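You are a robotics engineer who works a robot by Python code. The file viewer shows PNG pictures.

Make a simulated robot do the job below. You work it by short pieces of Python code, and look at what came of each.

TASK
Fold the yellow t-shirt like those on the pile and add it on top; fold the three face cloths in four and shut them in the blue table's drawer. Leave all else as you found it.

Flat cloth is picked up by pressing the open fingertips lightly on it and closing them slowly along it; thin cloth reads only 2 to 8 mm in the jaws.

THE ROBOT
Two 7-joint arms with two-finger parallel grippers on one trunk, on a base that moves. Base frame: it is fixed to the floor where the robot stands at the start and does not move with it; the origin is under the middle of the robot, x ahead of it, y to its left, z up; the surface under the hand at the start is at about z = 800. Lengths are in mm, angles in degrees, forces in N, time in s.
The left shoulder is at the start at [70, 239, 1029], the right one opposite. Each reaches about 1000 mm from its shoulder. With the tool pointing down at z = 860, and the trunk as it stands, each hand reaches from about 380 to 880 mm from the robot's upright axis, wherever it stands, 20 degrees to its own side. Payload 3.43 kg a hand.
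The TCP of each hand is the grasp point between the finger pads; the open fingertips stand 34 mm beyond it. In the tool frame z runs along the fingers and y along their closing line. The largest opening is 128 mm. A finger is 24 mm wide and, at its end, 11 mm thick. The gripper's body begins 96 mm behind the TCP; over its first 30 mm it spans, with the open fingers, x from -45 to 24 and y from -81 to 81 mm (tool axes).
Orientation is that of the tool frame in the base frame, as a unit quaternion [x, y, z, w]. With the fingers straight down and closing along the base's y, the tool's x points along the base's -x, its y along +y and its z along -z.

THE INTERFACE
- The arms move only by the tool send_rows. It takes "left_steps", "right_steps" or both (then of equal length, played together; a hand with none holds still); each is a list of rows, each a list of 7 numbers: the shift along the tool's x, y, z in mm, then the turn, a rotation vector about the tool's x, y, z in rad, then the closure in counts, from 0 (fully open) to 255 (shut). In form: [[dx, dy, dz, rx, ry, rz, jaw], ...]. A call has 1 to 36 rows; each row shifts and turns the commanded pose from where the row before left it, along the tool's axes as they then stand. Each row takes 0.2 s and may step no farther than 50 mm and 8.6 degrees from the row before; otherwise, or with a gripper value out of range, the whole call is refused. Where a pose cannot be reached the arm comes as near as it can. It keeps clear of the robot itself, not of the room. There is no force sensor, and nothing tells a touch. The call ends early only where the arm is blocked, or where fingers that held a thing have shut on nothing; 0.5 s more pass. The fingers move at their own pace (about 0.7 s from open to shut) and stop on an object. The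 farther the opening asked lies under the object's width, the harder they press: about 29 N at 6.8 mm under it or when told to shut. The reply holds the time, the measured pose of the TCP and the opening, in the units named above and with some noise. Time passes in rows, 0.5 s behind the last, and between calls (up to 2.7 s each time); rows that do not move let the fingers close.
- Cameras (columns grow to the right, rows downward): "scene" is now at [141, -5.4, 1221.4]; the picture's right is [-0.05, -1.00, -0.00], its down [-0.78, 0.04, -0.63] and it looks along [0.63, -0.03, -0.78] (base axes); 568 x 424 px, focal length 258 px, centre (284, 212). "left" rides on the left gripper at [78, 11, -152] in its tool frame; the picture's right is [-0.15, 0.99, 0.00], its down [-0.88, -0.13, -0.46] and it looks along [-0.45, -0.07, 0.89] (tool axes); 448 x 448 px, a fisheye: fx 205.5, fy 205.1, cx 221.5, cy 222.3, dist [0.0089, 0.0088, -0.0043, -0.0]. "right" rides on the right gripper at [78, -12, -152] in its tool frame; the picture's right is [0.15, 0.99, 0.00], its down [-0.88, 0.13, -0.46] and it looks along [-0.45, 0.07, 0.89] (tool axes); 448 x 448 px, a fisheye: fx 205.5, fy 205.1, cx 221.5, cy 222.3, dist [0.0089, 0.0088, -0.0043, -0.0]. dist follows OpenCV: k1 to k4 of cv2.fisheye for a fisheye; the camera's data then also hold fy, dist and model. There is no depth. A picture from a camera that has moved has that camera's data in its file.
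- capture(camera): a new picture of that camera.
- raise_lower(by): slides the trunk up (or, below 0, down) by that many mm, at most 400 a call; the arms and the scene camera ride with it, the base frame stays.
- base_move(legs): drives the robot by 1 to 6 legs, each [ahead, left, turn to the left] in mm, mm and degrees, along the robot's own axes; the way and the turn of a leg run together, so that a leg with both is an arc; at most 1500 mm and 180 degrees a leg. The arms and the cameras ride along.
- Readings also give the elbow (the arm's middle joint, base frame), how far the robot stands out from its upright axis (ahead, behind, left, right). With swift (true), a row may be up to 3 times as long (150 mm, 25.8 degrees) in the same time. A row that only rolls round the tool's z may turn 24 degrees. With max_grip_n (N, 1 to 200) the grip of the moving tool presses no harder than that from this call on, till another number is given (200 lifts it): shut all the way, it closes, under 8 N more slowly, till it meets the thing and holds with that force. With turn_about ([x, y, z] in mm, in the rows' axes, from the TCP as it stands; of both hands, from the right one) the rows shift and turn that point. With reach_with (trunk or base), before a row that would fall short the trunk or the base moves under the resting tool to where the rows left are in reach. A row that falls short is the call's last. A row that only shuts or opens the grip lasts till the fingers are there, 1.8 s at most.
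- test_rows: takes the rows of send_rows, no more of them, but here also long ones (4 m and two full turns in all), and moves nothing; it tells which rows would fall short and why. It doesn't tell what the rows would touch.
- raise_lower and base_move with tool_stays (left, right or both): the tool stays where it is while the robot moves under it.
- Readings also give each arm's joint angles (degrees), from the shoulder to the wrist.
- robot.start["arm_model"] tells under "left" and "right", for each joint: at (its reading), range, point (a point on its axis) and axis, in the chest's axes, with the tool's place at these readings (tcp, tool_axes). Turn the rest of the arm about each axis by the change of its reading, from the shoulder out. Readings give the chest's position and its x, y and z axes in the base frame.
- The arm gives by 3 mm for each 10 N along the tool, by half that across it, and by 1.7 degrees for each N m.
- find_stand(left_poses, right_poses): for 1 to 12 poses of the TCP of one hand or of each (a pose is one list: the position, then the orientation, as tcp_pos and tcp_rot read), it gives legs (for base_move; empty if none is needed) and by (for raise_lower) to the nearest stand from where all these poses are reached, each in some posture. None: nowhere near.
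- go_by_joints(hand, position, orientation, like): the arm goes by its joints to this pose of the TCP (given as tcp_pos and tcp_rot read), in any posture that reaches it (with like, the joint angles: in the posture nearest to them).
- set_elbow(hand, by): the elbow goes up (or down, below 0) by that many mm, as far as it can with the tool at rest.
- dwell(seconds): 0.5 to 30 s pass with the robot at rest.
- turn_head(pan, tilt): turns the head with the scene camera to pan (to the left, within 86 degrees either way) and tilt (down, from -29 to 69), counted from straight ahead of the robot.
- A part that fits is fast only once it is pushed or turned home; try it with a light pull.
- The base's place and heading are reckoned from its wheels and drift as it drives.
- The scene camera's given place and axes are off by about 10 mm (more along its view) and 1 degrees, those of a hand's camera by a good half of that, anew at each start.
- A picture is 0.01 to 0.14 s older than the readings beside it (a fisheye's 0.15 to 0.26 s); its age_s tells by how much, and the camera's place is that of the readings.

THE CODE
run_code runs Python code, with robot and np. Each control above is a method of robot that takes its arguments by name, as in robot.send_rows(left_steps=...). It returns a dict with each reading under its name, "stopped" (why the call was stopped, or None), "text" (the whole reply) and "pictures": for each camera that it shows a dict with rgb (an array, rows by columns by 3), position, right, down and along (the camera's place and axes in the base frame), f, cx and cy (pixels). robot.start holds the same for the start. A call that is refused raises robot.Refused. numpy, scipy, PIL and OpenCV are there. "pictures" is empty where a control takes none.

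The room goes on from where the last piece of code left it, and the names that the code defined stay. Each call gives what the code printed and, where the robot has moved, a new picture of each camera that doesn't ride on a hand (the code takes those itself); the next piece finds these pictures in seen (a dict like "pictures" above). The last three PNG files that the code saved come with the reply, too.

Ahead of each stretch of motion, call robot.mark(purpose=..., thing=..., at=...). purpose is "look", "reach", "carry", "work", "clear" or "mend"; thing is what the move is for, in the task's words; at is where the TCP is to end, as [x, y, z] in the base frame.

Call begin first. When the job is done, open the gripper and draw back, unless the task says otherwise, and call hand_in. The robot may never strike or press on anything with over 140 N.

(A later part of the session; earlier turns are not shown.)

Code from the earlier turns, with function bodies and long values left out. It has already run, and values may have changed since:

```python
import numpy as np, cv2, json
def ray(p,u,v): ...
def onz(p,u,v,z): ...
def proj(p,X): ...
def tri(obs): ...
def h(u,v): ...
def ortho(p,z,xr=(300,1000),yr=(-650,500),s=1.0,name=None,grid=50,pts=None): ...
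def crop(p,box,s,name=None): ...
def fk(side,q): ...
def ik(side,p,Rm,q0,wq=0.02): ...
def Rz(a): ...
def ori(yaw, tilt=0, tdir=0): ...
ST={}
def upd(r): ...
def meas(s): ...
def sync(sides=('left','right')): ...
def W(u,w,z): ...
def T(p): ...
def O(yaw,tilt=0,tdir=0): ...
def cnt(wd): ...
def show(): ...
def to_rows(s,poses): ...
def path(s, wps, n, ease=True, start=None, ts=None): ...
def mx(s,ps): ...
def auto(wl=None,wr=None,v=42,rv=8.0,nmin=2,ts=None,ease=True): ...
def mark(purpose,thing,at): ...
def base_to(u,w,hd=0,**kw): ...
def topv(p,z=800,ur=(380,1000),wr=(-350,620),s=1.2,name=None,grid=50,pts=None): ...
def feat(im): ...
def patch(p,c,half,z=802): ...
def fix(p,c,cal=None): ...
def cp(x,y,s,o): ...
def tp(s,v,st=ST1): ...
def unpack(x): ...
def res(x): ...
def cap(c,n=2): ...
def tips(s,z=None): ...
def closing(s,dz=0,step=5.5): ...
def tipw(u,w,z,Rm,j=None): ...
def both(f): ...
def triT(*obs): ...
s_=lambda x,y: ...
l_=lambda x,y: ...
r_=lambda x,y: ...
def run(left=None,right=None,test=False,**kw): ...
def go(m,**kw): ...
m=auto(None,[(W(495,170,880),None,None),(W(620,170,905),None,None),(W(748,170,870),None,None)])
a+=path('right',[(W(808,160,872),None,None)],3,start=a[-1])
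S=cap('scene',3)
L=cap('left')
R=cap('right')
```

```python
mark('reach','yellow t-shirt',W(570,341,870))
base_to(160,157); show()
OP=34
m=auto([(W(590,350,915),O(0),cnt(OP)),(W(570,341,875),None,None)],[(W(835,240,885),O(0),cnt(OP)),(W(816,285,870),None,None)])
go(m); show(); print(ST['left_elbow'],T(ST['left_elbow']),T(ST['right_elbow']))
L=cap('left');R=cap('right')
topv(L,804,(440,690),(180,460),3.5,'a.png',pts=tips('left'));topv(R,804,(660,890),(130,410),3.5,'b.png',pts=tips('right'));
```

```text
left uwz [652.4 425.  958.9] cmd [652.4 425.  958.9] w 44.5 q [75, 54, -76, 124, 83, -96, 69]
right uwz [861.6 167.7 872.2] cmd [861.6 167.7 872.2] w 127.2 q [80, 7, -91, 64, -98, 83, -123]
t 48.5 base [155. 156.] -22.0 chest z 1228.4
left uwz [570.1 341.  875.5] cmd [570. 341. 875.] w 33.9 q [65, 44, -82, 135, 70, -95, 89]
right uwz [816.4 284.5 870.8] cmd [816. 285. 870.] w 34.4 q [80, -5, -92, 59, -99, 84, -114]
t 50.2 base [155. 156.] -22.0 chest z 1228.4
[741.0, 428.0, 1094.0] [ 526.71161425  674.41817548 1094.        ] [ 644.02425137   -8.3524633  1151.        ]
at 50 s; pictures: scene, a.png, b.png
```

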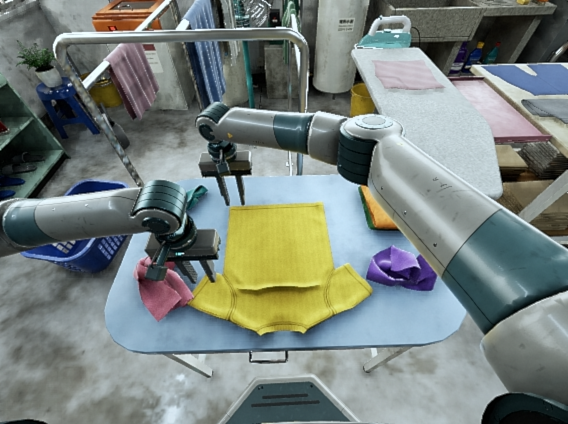

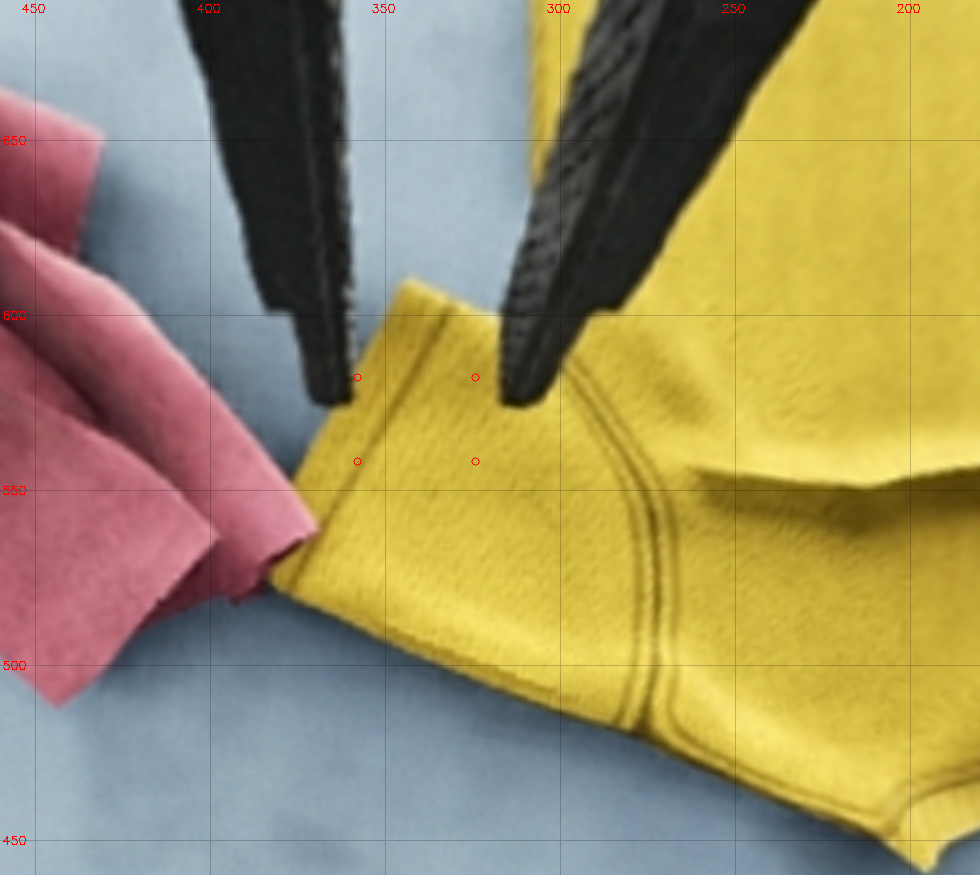

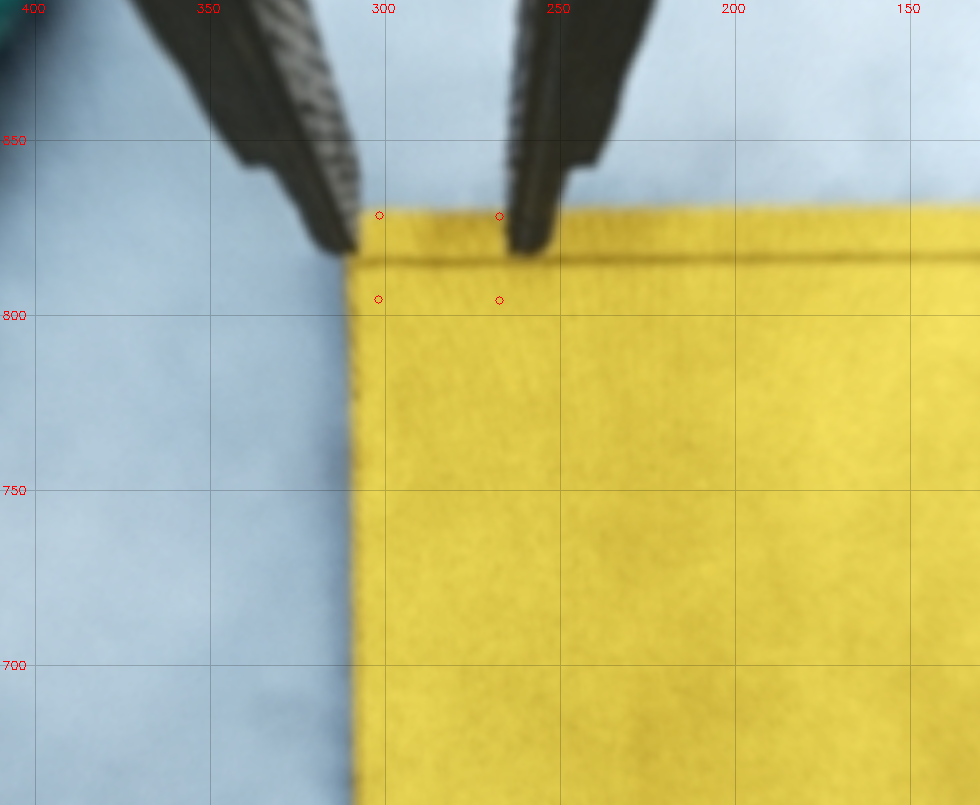

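```python
ZP=834.5
def pinch(s,g,Rm,op,hold=None,z=ZP,nd=4,step=4.5):
    # g=(u,w) centre; hold: table-frame unit vector toward the finger that is to stay still
    a=path(s,[(W(g[0],g[1],z),Rm,cnt(op))],nd); n=int(round((op-4)/step)); p=a[-1][0]
    hv=W(*hold,0) if hold is not None else np.zeros(3)
    for i in range(n):
        wd=op-(op-4)*(i+1)/n
        a.append((p+hv*(op-wd)/2,Rm,cnt(wd) if i<n-1 else 255))
    a.append(a[-1]); return a
pl=pinch('left',(570,342),O(0),OP,(0,-1)); pr=pinch('right',(814,288),O(0),OP,(0,-1))
fl=[tipw(570,305,835,O(0,3,90)),tipw(570,235,885,O(0,10,90)),tipw(570,172,862,O(0,18,90)),tipw(570,163,816,O(0,20,90))]
fr=[tipw(814,263,820,O(0,3,90)),tipw(814,232,845,O(0,10,90)),tipw(814,208,838,O(0,18,90)),tipw(814,216,814,O(0,20,90))]
ts=[1,2.3,3.6,4.6]
ml=path('left',fl,14,start=pl[-1],ts=ts);mr=path('right',fr,14,start=pr[-1],ts=ts)
print(run(pl+ml,pr+mr,test=True))
mark('reach','yellow t-shirt',pl[-1][0])
run(pl,pr); show()
L=cap('left');R=cap('right')
crop(L,(100,100,360,320),4,'a.png');crop(R,(100,100,360,320),4,'b.png');
```

```text
True
left uwz [570.  328.3 836.4] cmd [570.  327.  834.5] w 3.7 q [62, 42, -86, 132, 64, -93, 88]
right uwz [813.7 274.7 836.7] cmd [814.  273.  834.5] w 3.5 q [77, -4, -94, 60, -100, 81, -114]
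t 53.0 base [155. 156.] -22.0 chest z 1228.9
at 53 s; pictures: scene, a.png, b.png
```

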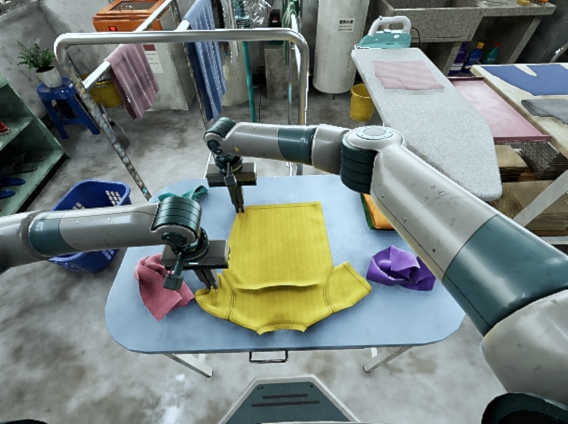

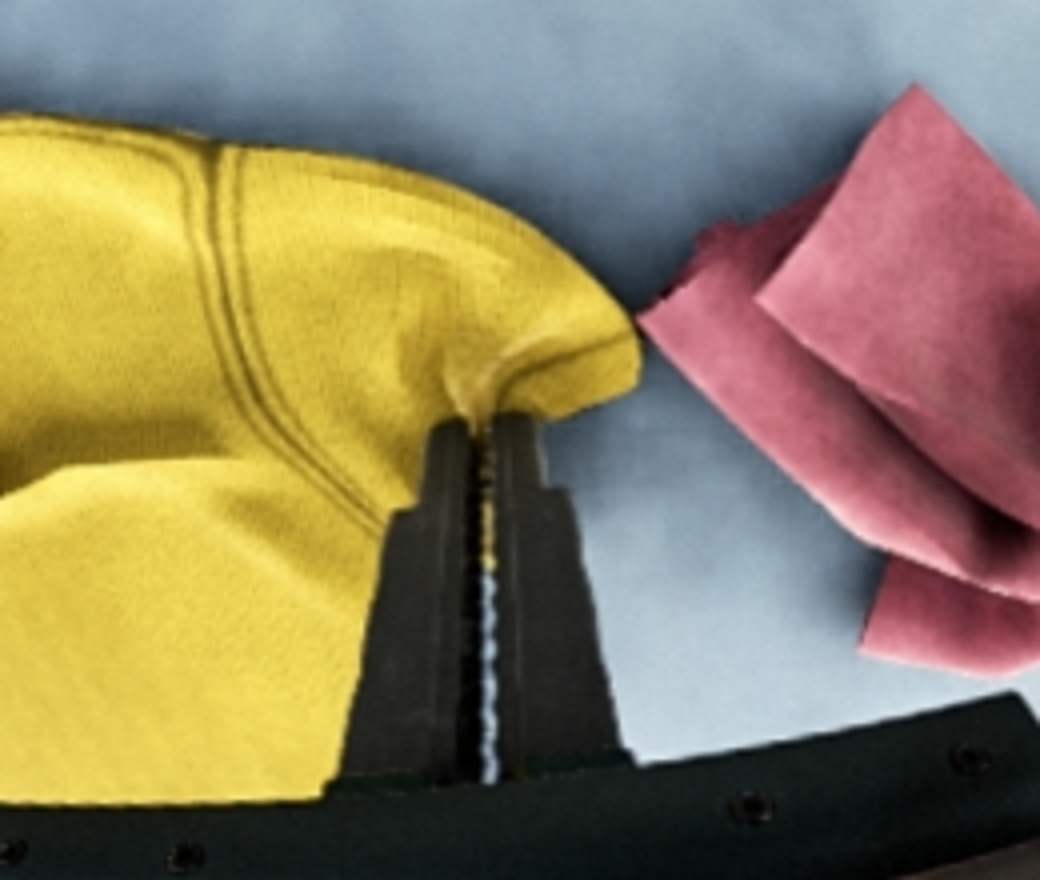

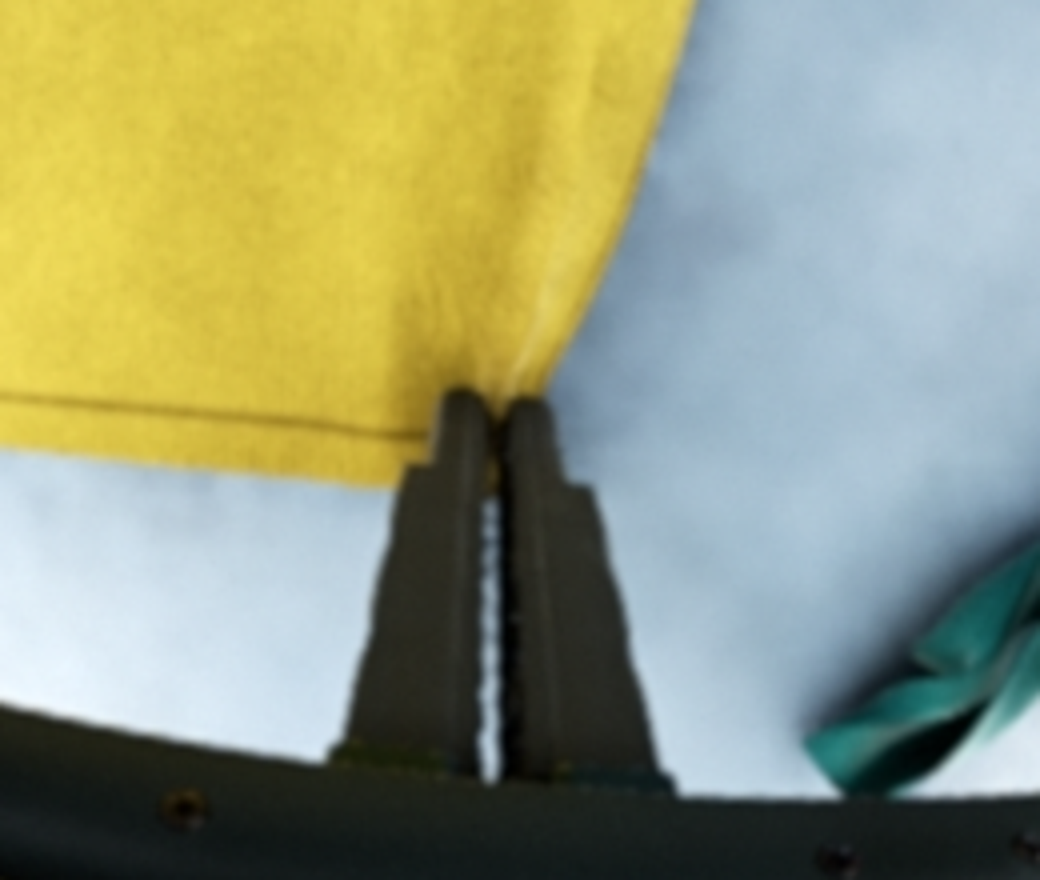

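```python
mark('work','yellow t-shirt',fl[-1][0])
run(ml,mr); show()
S=cap('scene');L=cap('left');R=cap('right')
topv(S,808,(400,880),(-100,420),2,'a.png');crop(L,(60,40,400,340),3,'b.png');crop(R,(60,0,400,340),3,'c.png');
```

```text
left uwz [569.9 152.4 848.3] cmd [570.  151.4 847.9] w 3.5 q [82, 3, -107, 110, 82, -96, 110]
right uwz [813.2 204.4 846.6] cmd [814.  204.4 845.9] w 3.5 q [72, 15, -86, 79, -98, 69, -118]
t 57.3 base [155. 156.] -22.0 chest z 1228.5
at 57 s; pictures: scene, a.png, b.png, c.png
```

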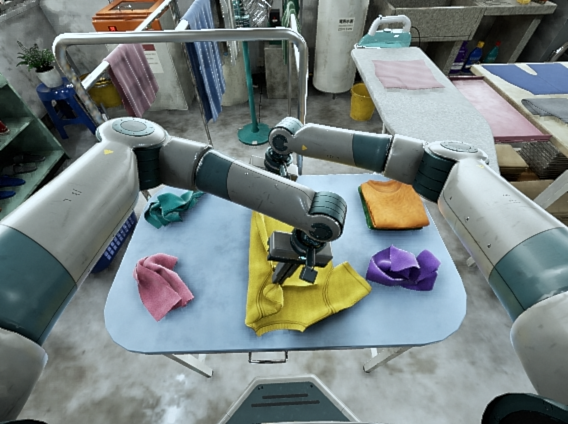

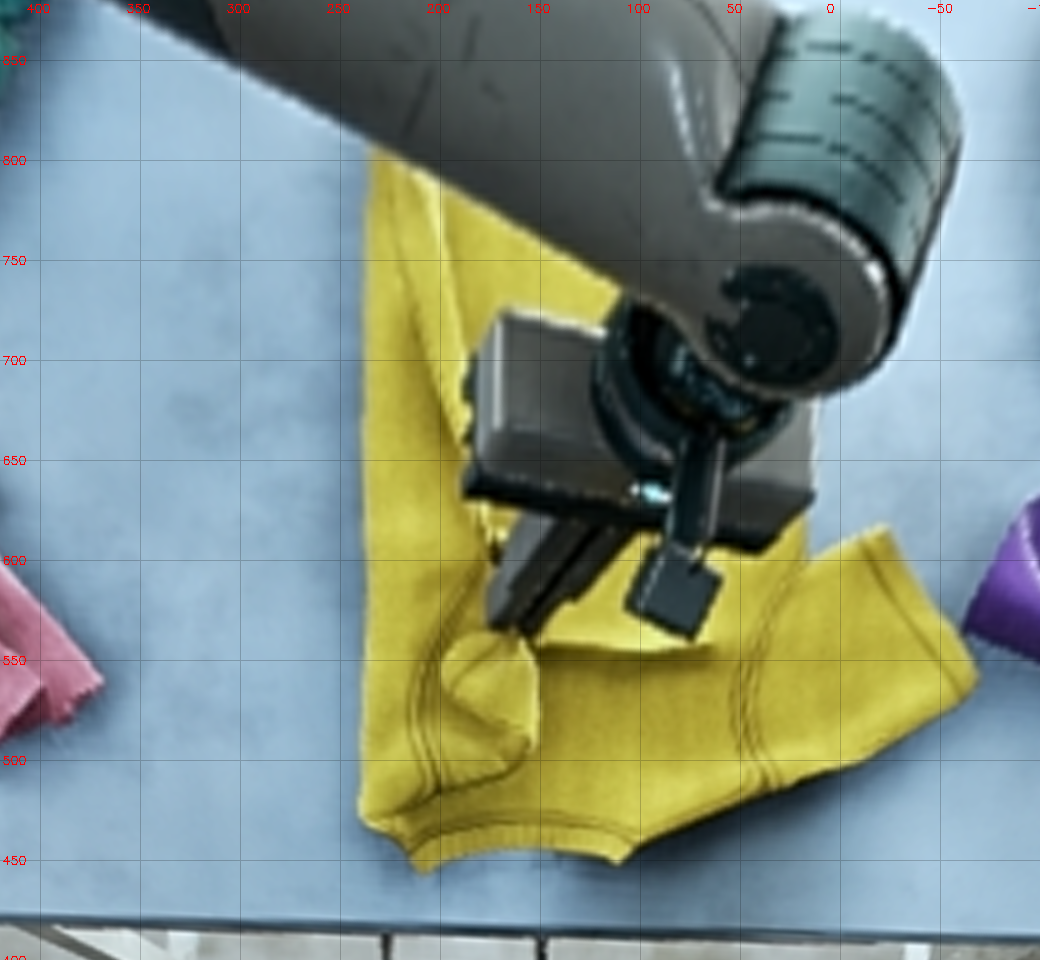

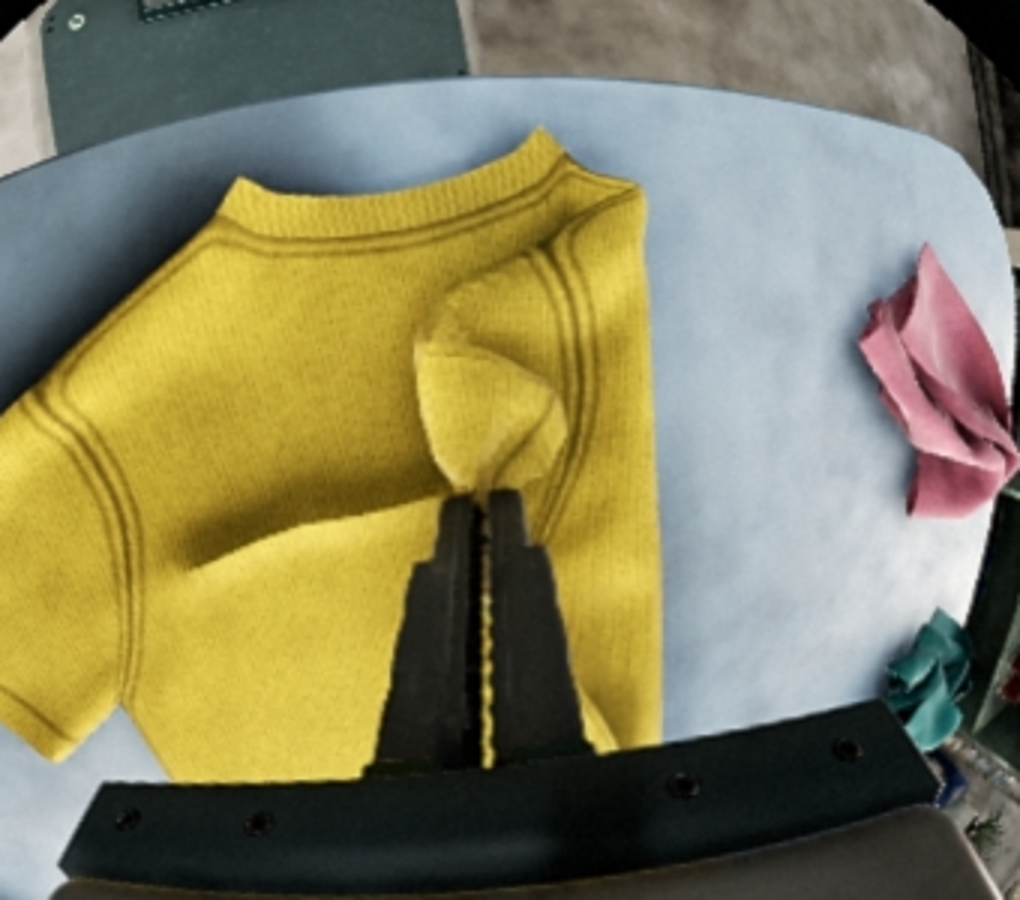

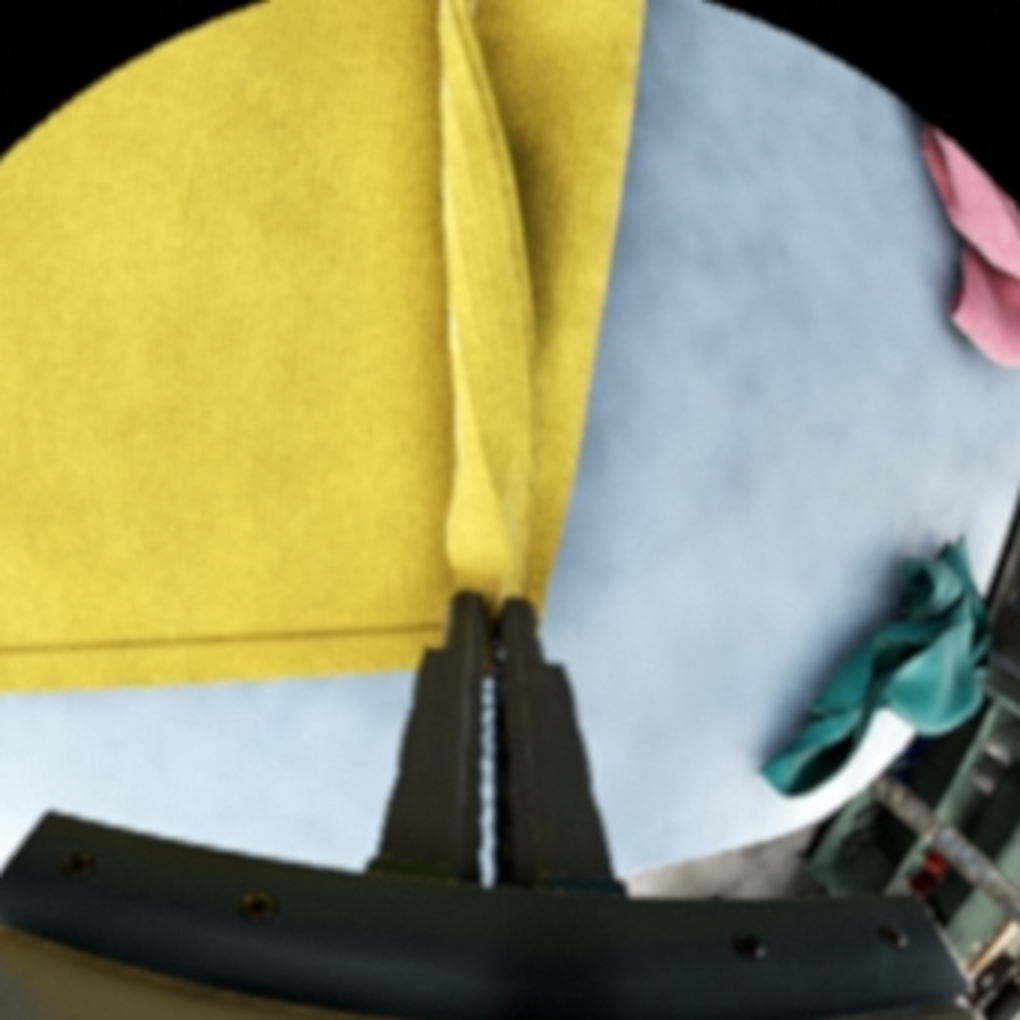

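```python
mark('clear','yellow t-shirt',W(550,70,880))
rl=[tipw(570,157,815,O(0,16,90),cnt(16)),tipw(556,135,815,O(0,8,90),cnt(30)),tipw(540,90,816,O(0,0,90),cnt(34)),tipw(540,70,850,O(0,0,90),cnt(34))]
rr=[tipw(814,210,813,O(0,16,90),cnt(16)),tipw(814,190,813,O(0,8,90),cnt(30)),tipw(814,155,814,O(0,0,90),cnt(34)),tipw(814,135,850,O(0,0,90),cnt(34))]
ts=[1,2,3.3,4.3]
go(dict(left=path('left',rl,11,ts=ts,ease=False),right=path('right',rr,11,ts=ts,ease=False))); show()
S=cap('scene');L=cap('left');R=cap('right')
topv(S,808,(400,880),(-100,420),2,'a.png');topv(L,808,(400,880),(-100,420),2,'b.png');topv(R,808,(400,880),(-100,420),2,'c.png');
```

```text
left uwz [539.9  71.4 883.8] cmd [540.  70. 884.] w 32.8 q [80, 3, -99, 117, 77, -86, 115]
right uwz [813.7 135.7 883.8] cmd [814. 135. 884.] w 32.5 q [81, 15, -92, 81, -98, 84, -114]
t 60.1 base [155. 156.] -22.0 chest z 1229.2
at 60 s; pictures: scene, a.png, b.png, c.png
```

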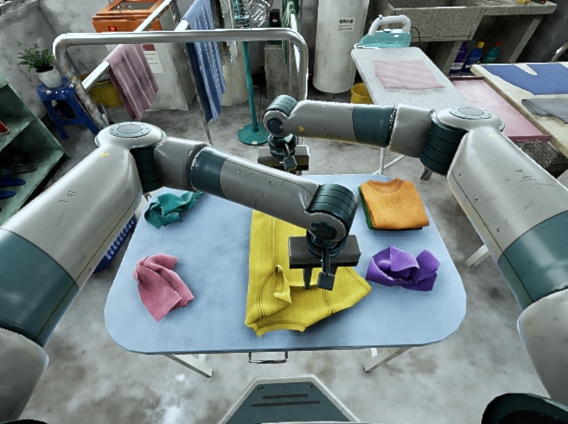

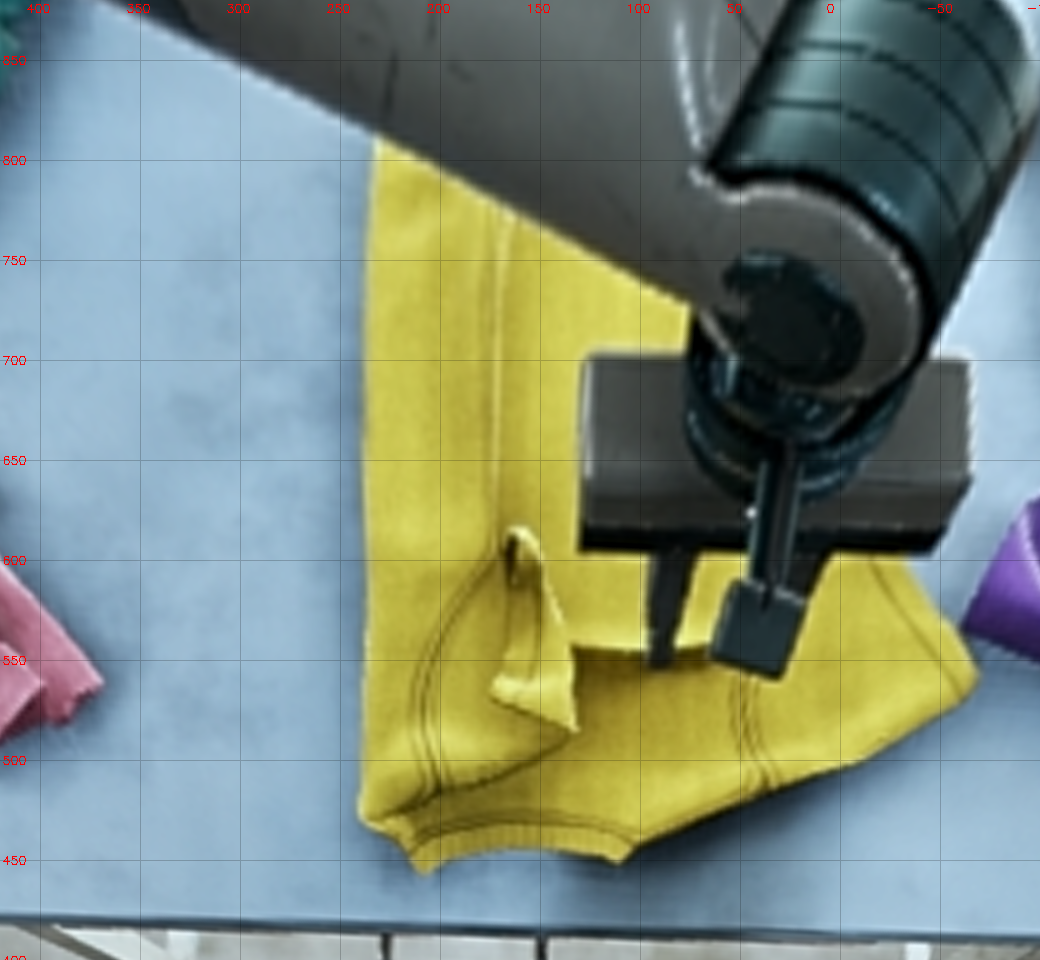

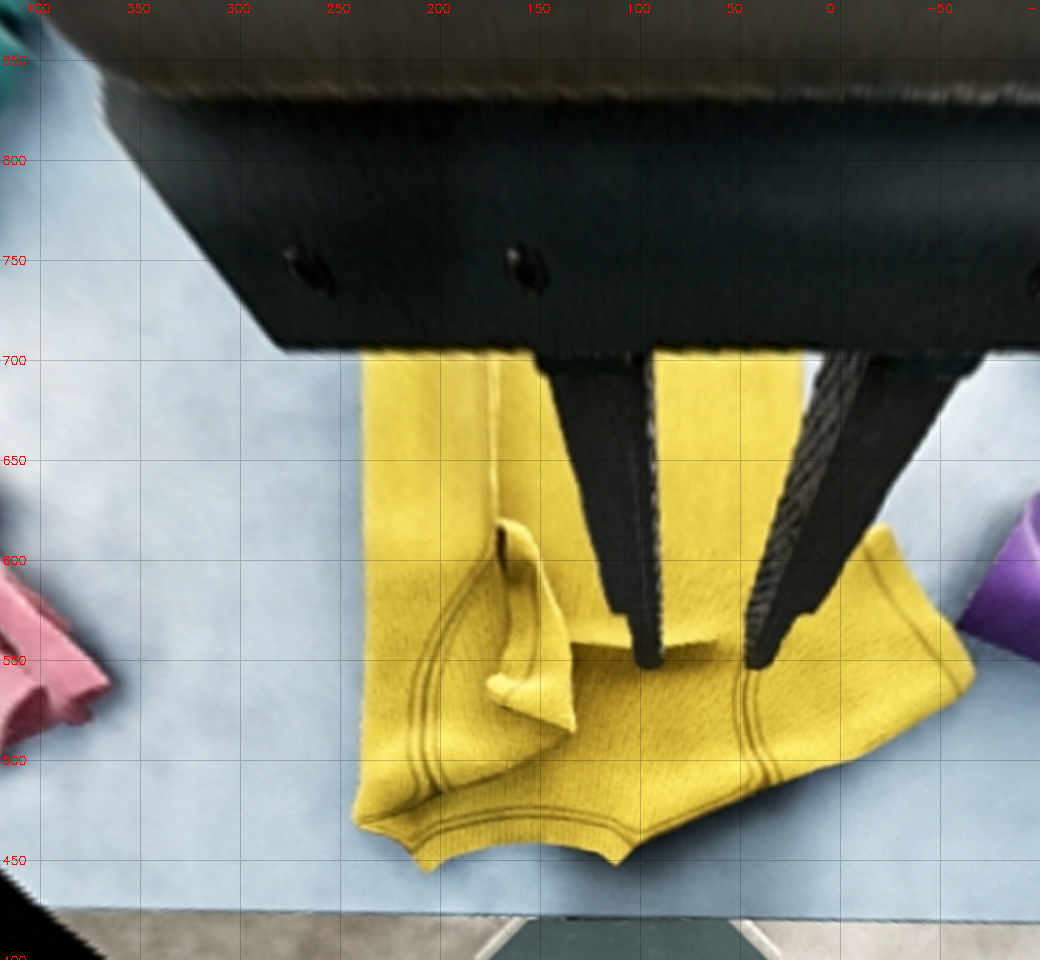

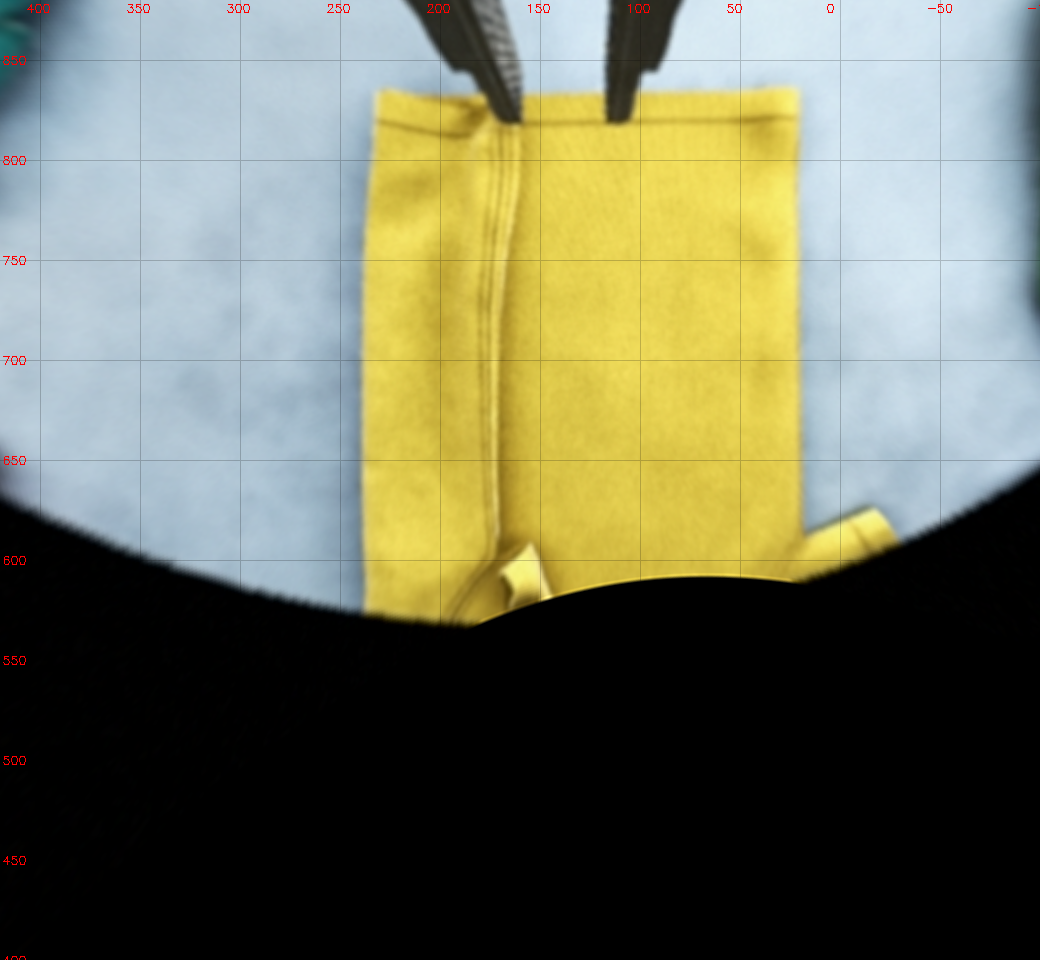

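```python
mark('mend','yellow t-shirt',W(538,95,848))
a=path('left',[tipw(538,150,850,O(0),cnt(14)),tipw(538,195,835,O(0),cnt(14)),tipw(538,197,813,O(0))],7)
a+=path('left',[tipw(538,130,812,O(0)),tipw(540,85,815,O(0)),tipw(544,20,845,O(0),cnt(OP)),tipw(545,-33,842,O(0))],13,start=a[-1])
b=path('right',[(W(816,39,872),O(0),cnt(OP))],8)
go(dict(left=a,right=b)); show()
S=cap('scene');L=cap('left');R=cap('right')
topv(L,806,(420,700),(-130,260),2.8,'a.png',pts=tips('left'));topv(R,806,(600,880),(-100,290),2.8,'b.png',pts=tips('right'));
```

```text
left uwz [544.9 -31.7 875.6] cmd [545. -33. 876.] w 34.4 q [78, -10, -98, 101, 77, -87, 112]
right uwz [815.8  39.3 871.7] cmd [816.  39. 872.] w 32.5 q [80, 26, -92, 86, -99, 83, -119]
t 64.6 base [155. 156.] -22.0 chest z 1228.0
at 65 s; pictures: scene, a.png, b.png
```

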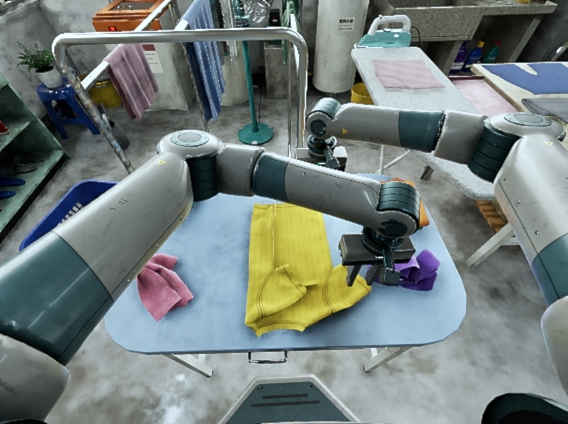

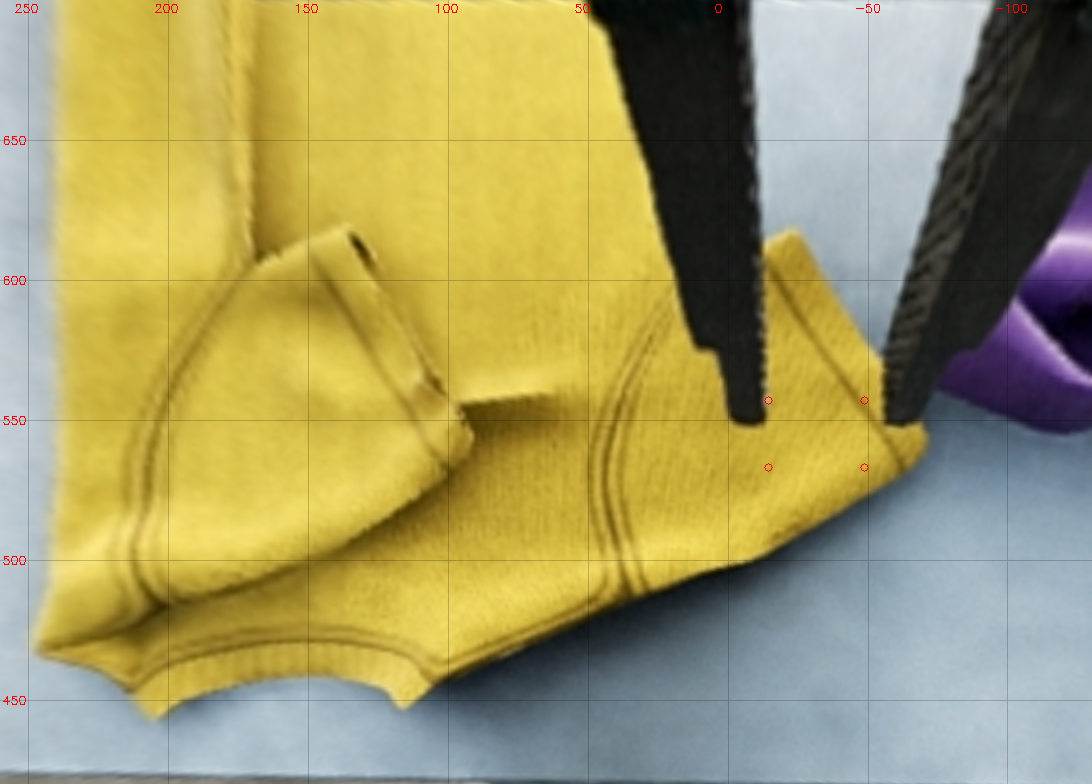

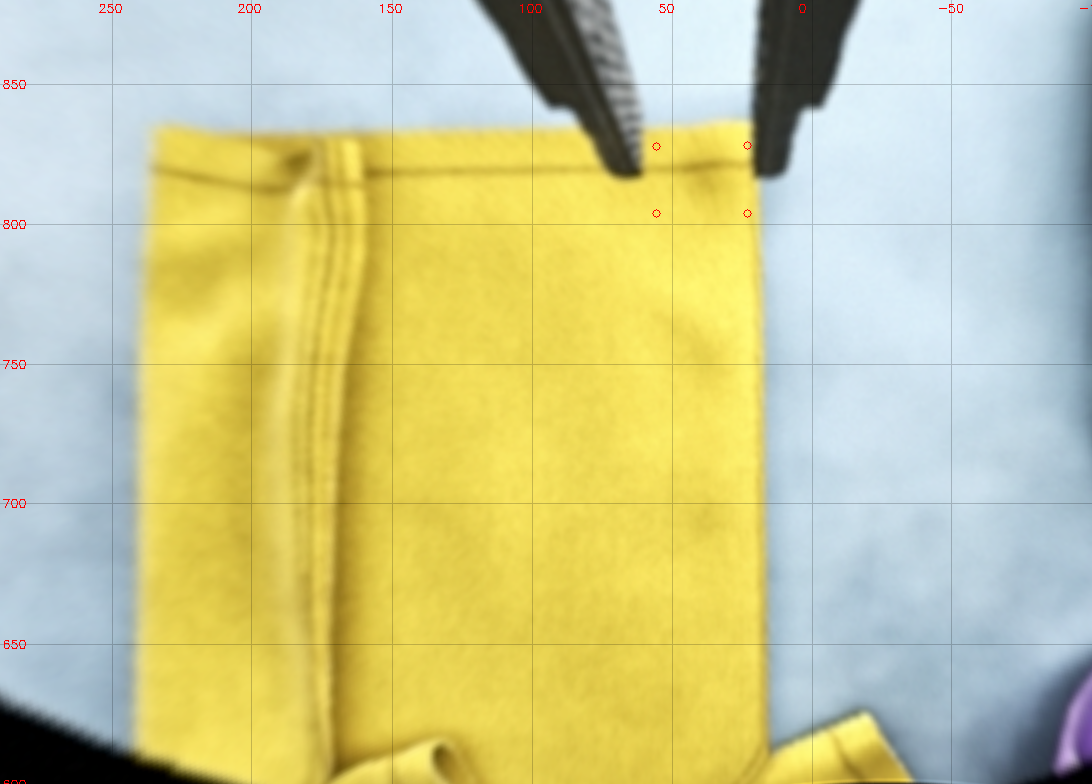

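```python
pl=pinch('left',(544,-37),O(0),OP,(0,1)); pr=pinch('right',(817,40),O(0),OP,(0,1))
fl=[tipw(544,2,835,O(0,3,-90)),tipw(544,80,892,O(0,10,-90)),tipw(544,156,866,O(0,18,-90)),tipw(544,166,821,O(0,20,-90))]
fr=[tipw(817,62,818,O(0,3,-90)),tipw(817,82,838,O(0,10,-90)),tipw(817,99,832,O(0,18,-90)),tipw(817,91,814,O(0,20,-90))]
ts=[1,2.3,3.6,4.6]
ml=path('left',fl,14,start=pl[-1],ts=ts);mr=path('right',fr,14,start=pr[-1],ts=ts)
assert run(pl+ml,pr+mr,test=True)
mark('reach','yellow t-shirt',pl[-1][0])
run(pl,pr); show()
assert min(ST['left_width'],ST['right_width'])>2
mark('work','yellow t-shirt',fl[-1][0])
run(ml,mr); show()
S=cap('scene');L=cap('left');R=cap('right')
topv(S,808,(400,880),(-100,420),2,'a.png');topv(L,808,(400,880),(-100,420),2,'b.png');topv(R,808,(400,880),(-100,420),2,'c.png');
```

```text
left uwz [543.4 -22.3 836.4] cmd [544.  -22.  834.5] w 2.1 q [75, -9, -101, 100, 73, -85, 111]
right uwz [817.1  53.7 836.9] cmd [817.   55.  834.5] w 4.2 q [77, 23, -93, 83, -101, 80, -119]
t 67.3 base [155. 156.] -22.0 chest z 1228.0
left uwz [544.2 178.4 853. ] cmd [544.  177.6 852.9] w 2.1 q [70, 31, -97, 133, 61, -70, 104]
right uwz [816.6 103.5 846.2] cmd [817.  102.6 845.9] w 4.2 q [81, 7, -101, 72, -103, 94, -113]
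t 71.3 base [155. 156.] -22.0 chest z 1228.2
at 73 s; pictures: scene, a.png, b.png, c.png
```

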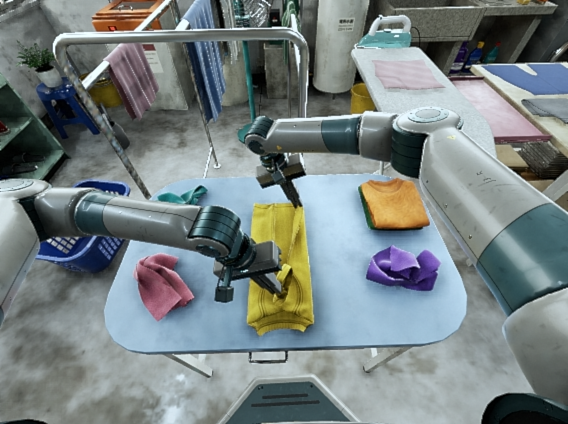

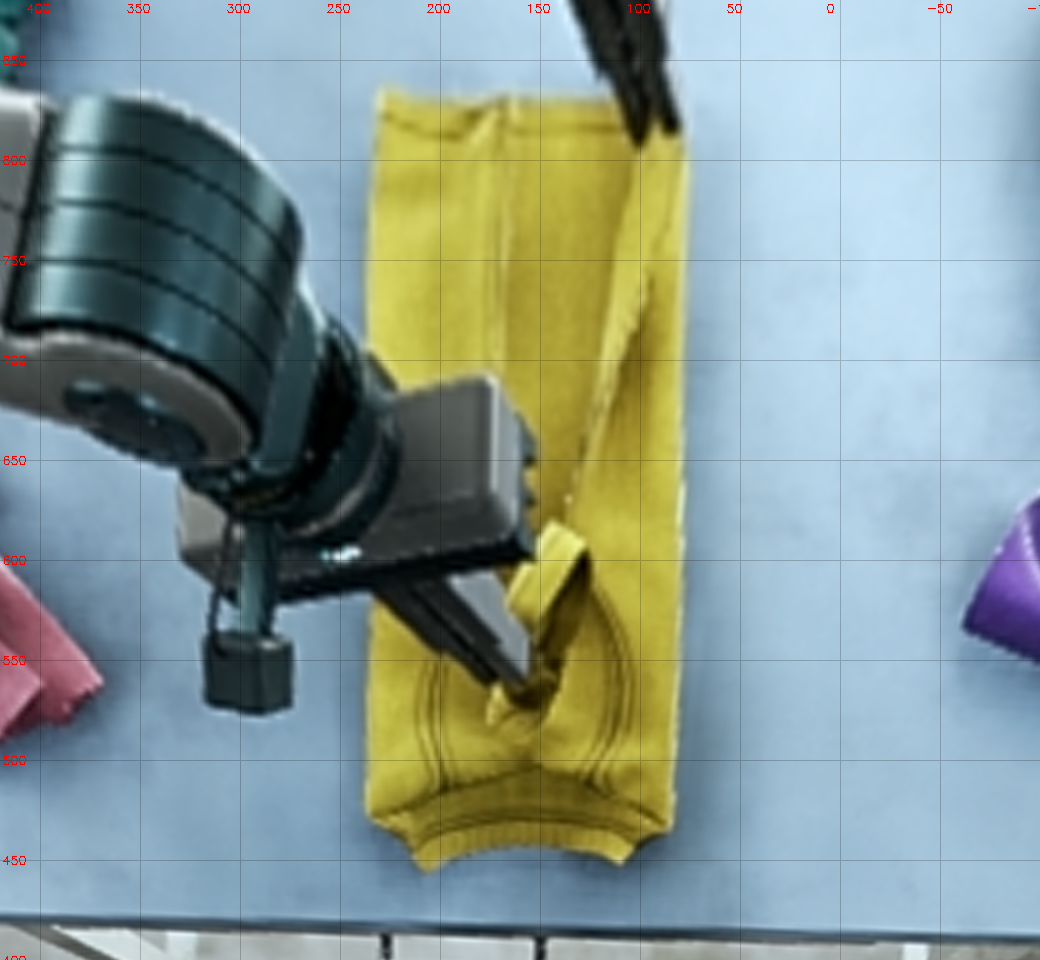

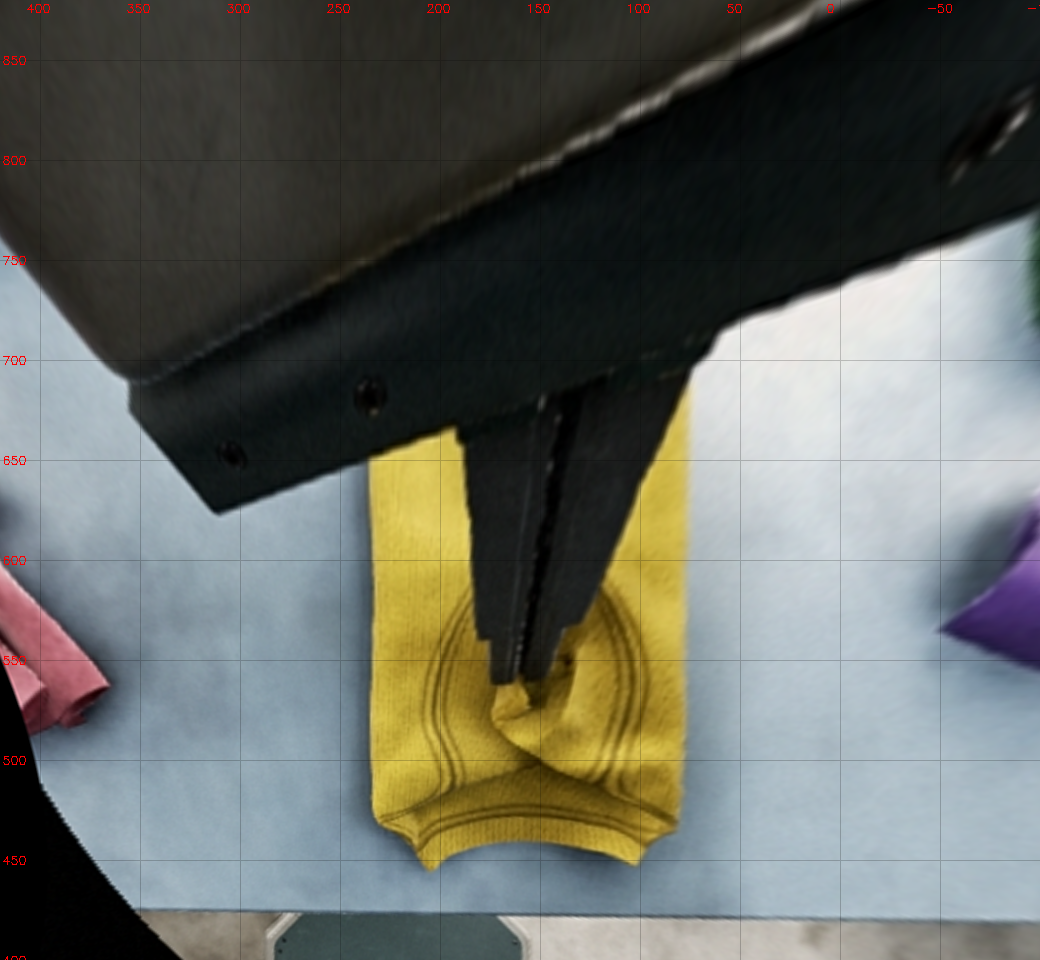

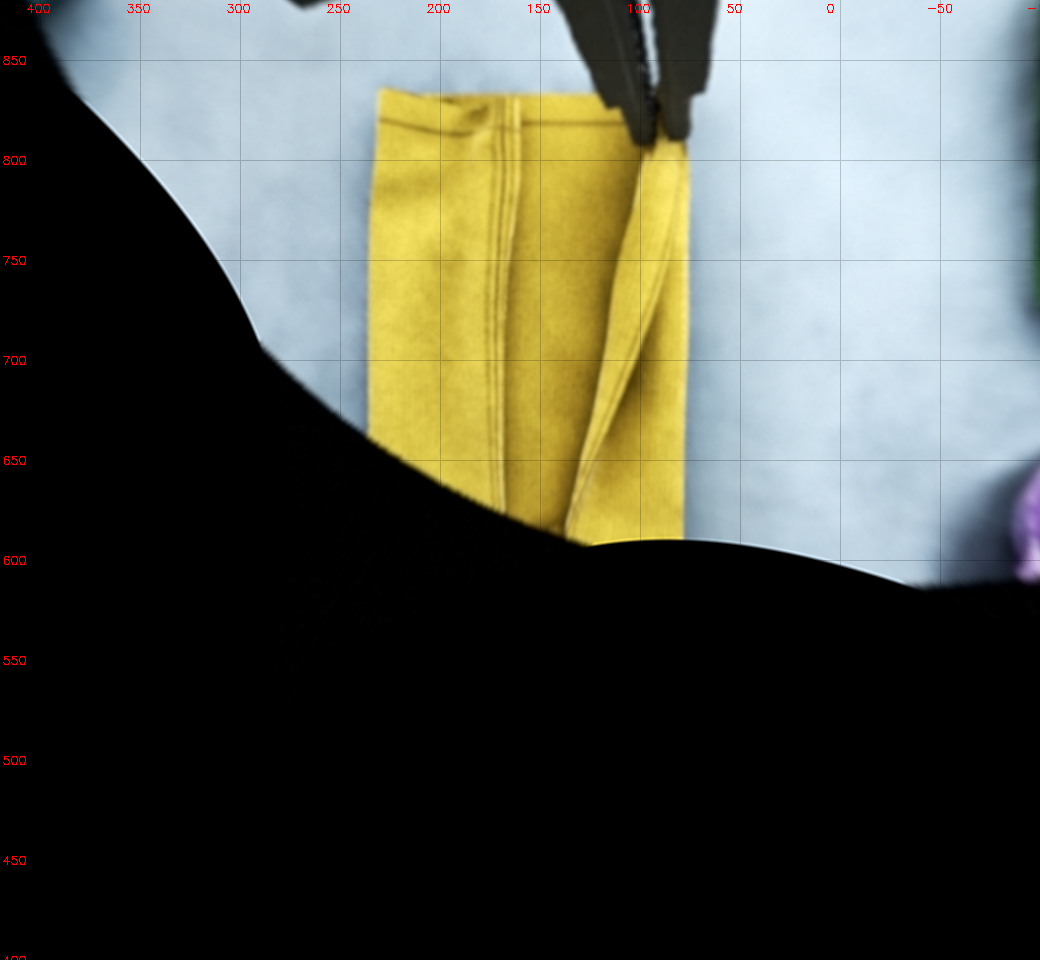

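```python
mark('clear','yellow t-shirt',W(545,265,885))
rl=[tipw(544,170,820,O(0,16,-90),cnt(16)),tipw(544,192,817,O(0,8,-90),cnt(30)),tipw(546,245,817,O(0,0,-90),cnt(34)),tipw(546,270,852,O(0,0,-90),cnt(34))]
rr=[tipw(817,97,813,O(0,16,-90),cnt(16)),tipw(817,116,813,O(0,8,-90),cnt(26)),tipw(817,142,815,O(0,0,-90),cnt(26)),tipw(817,150,852,O(0,0,-90),cnt(34))]
ts=[1,2,3.3,4.3]
go(dict(left=path('left',rl,11,ts=ts,ease=False),right=path('right',rr,11,ts=ts,ease=False))); show()
S=cap('scene');L=cap('left');R=cap('right')
topv(S,808,(400,880),(-20,340),2.2,'a.png');topv(L,810,(400,700),(20,300),3.5,'b.png');topv(R,808,(580,880),(20,300),3.5,'c.png');
```

```text
left uwz [545.6 270.5 885.7] cmd [546. 270. 886.] w 32.3 q [80, 32, -100, 136, 73, -86, 105]
right uwz [817.3 150.5 886.4] cmd [817. 150. 886.] w 34.2 q [81, 13, -92, 78, -98, 84, -114]
t 75.7 base [155. 156.] -22.0 chest z 1229.1
at 76 s; pictures: scene, a.png, b.png, c.png
```

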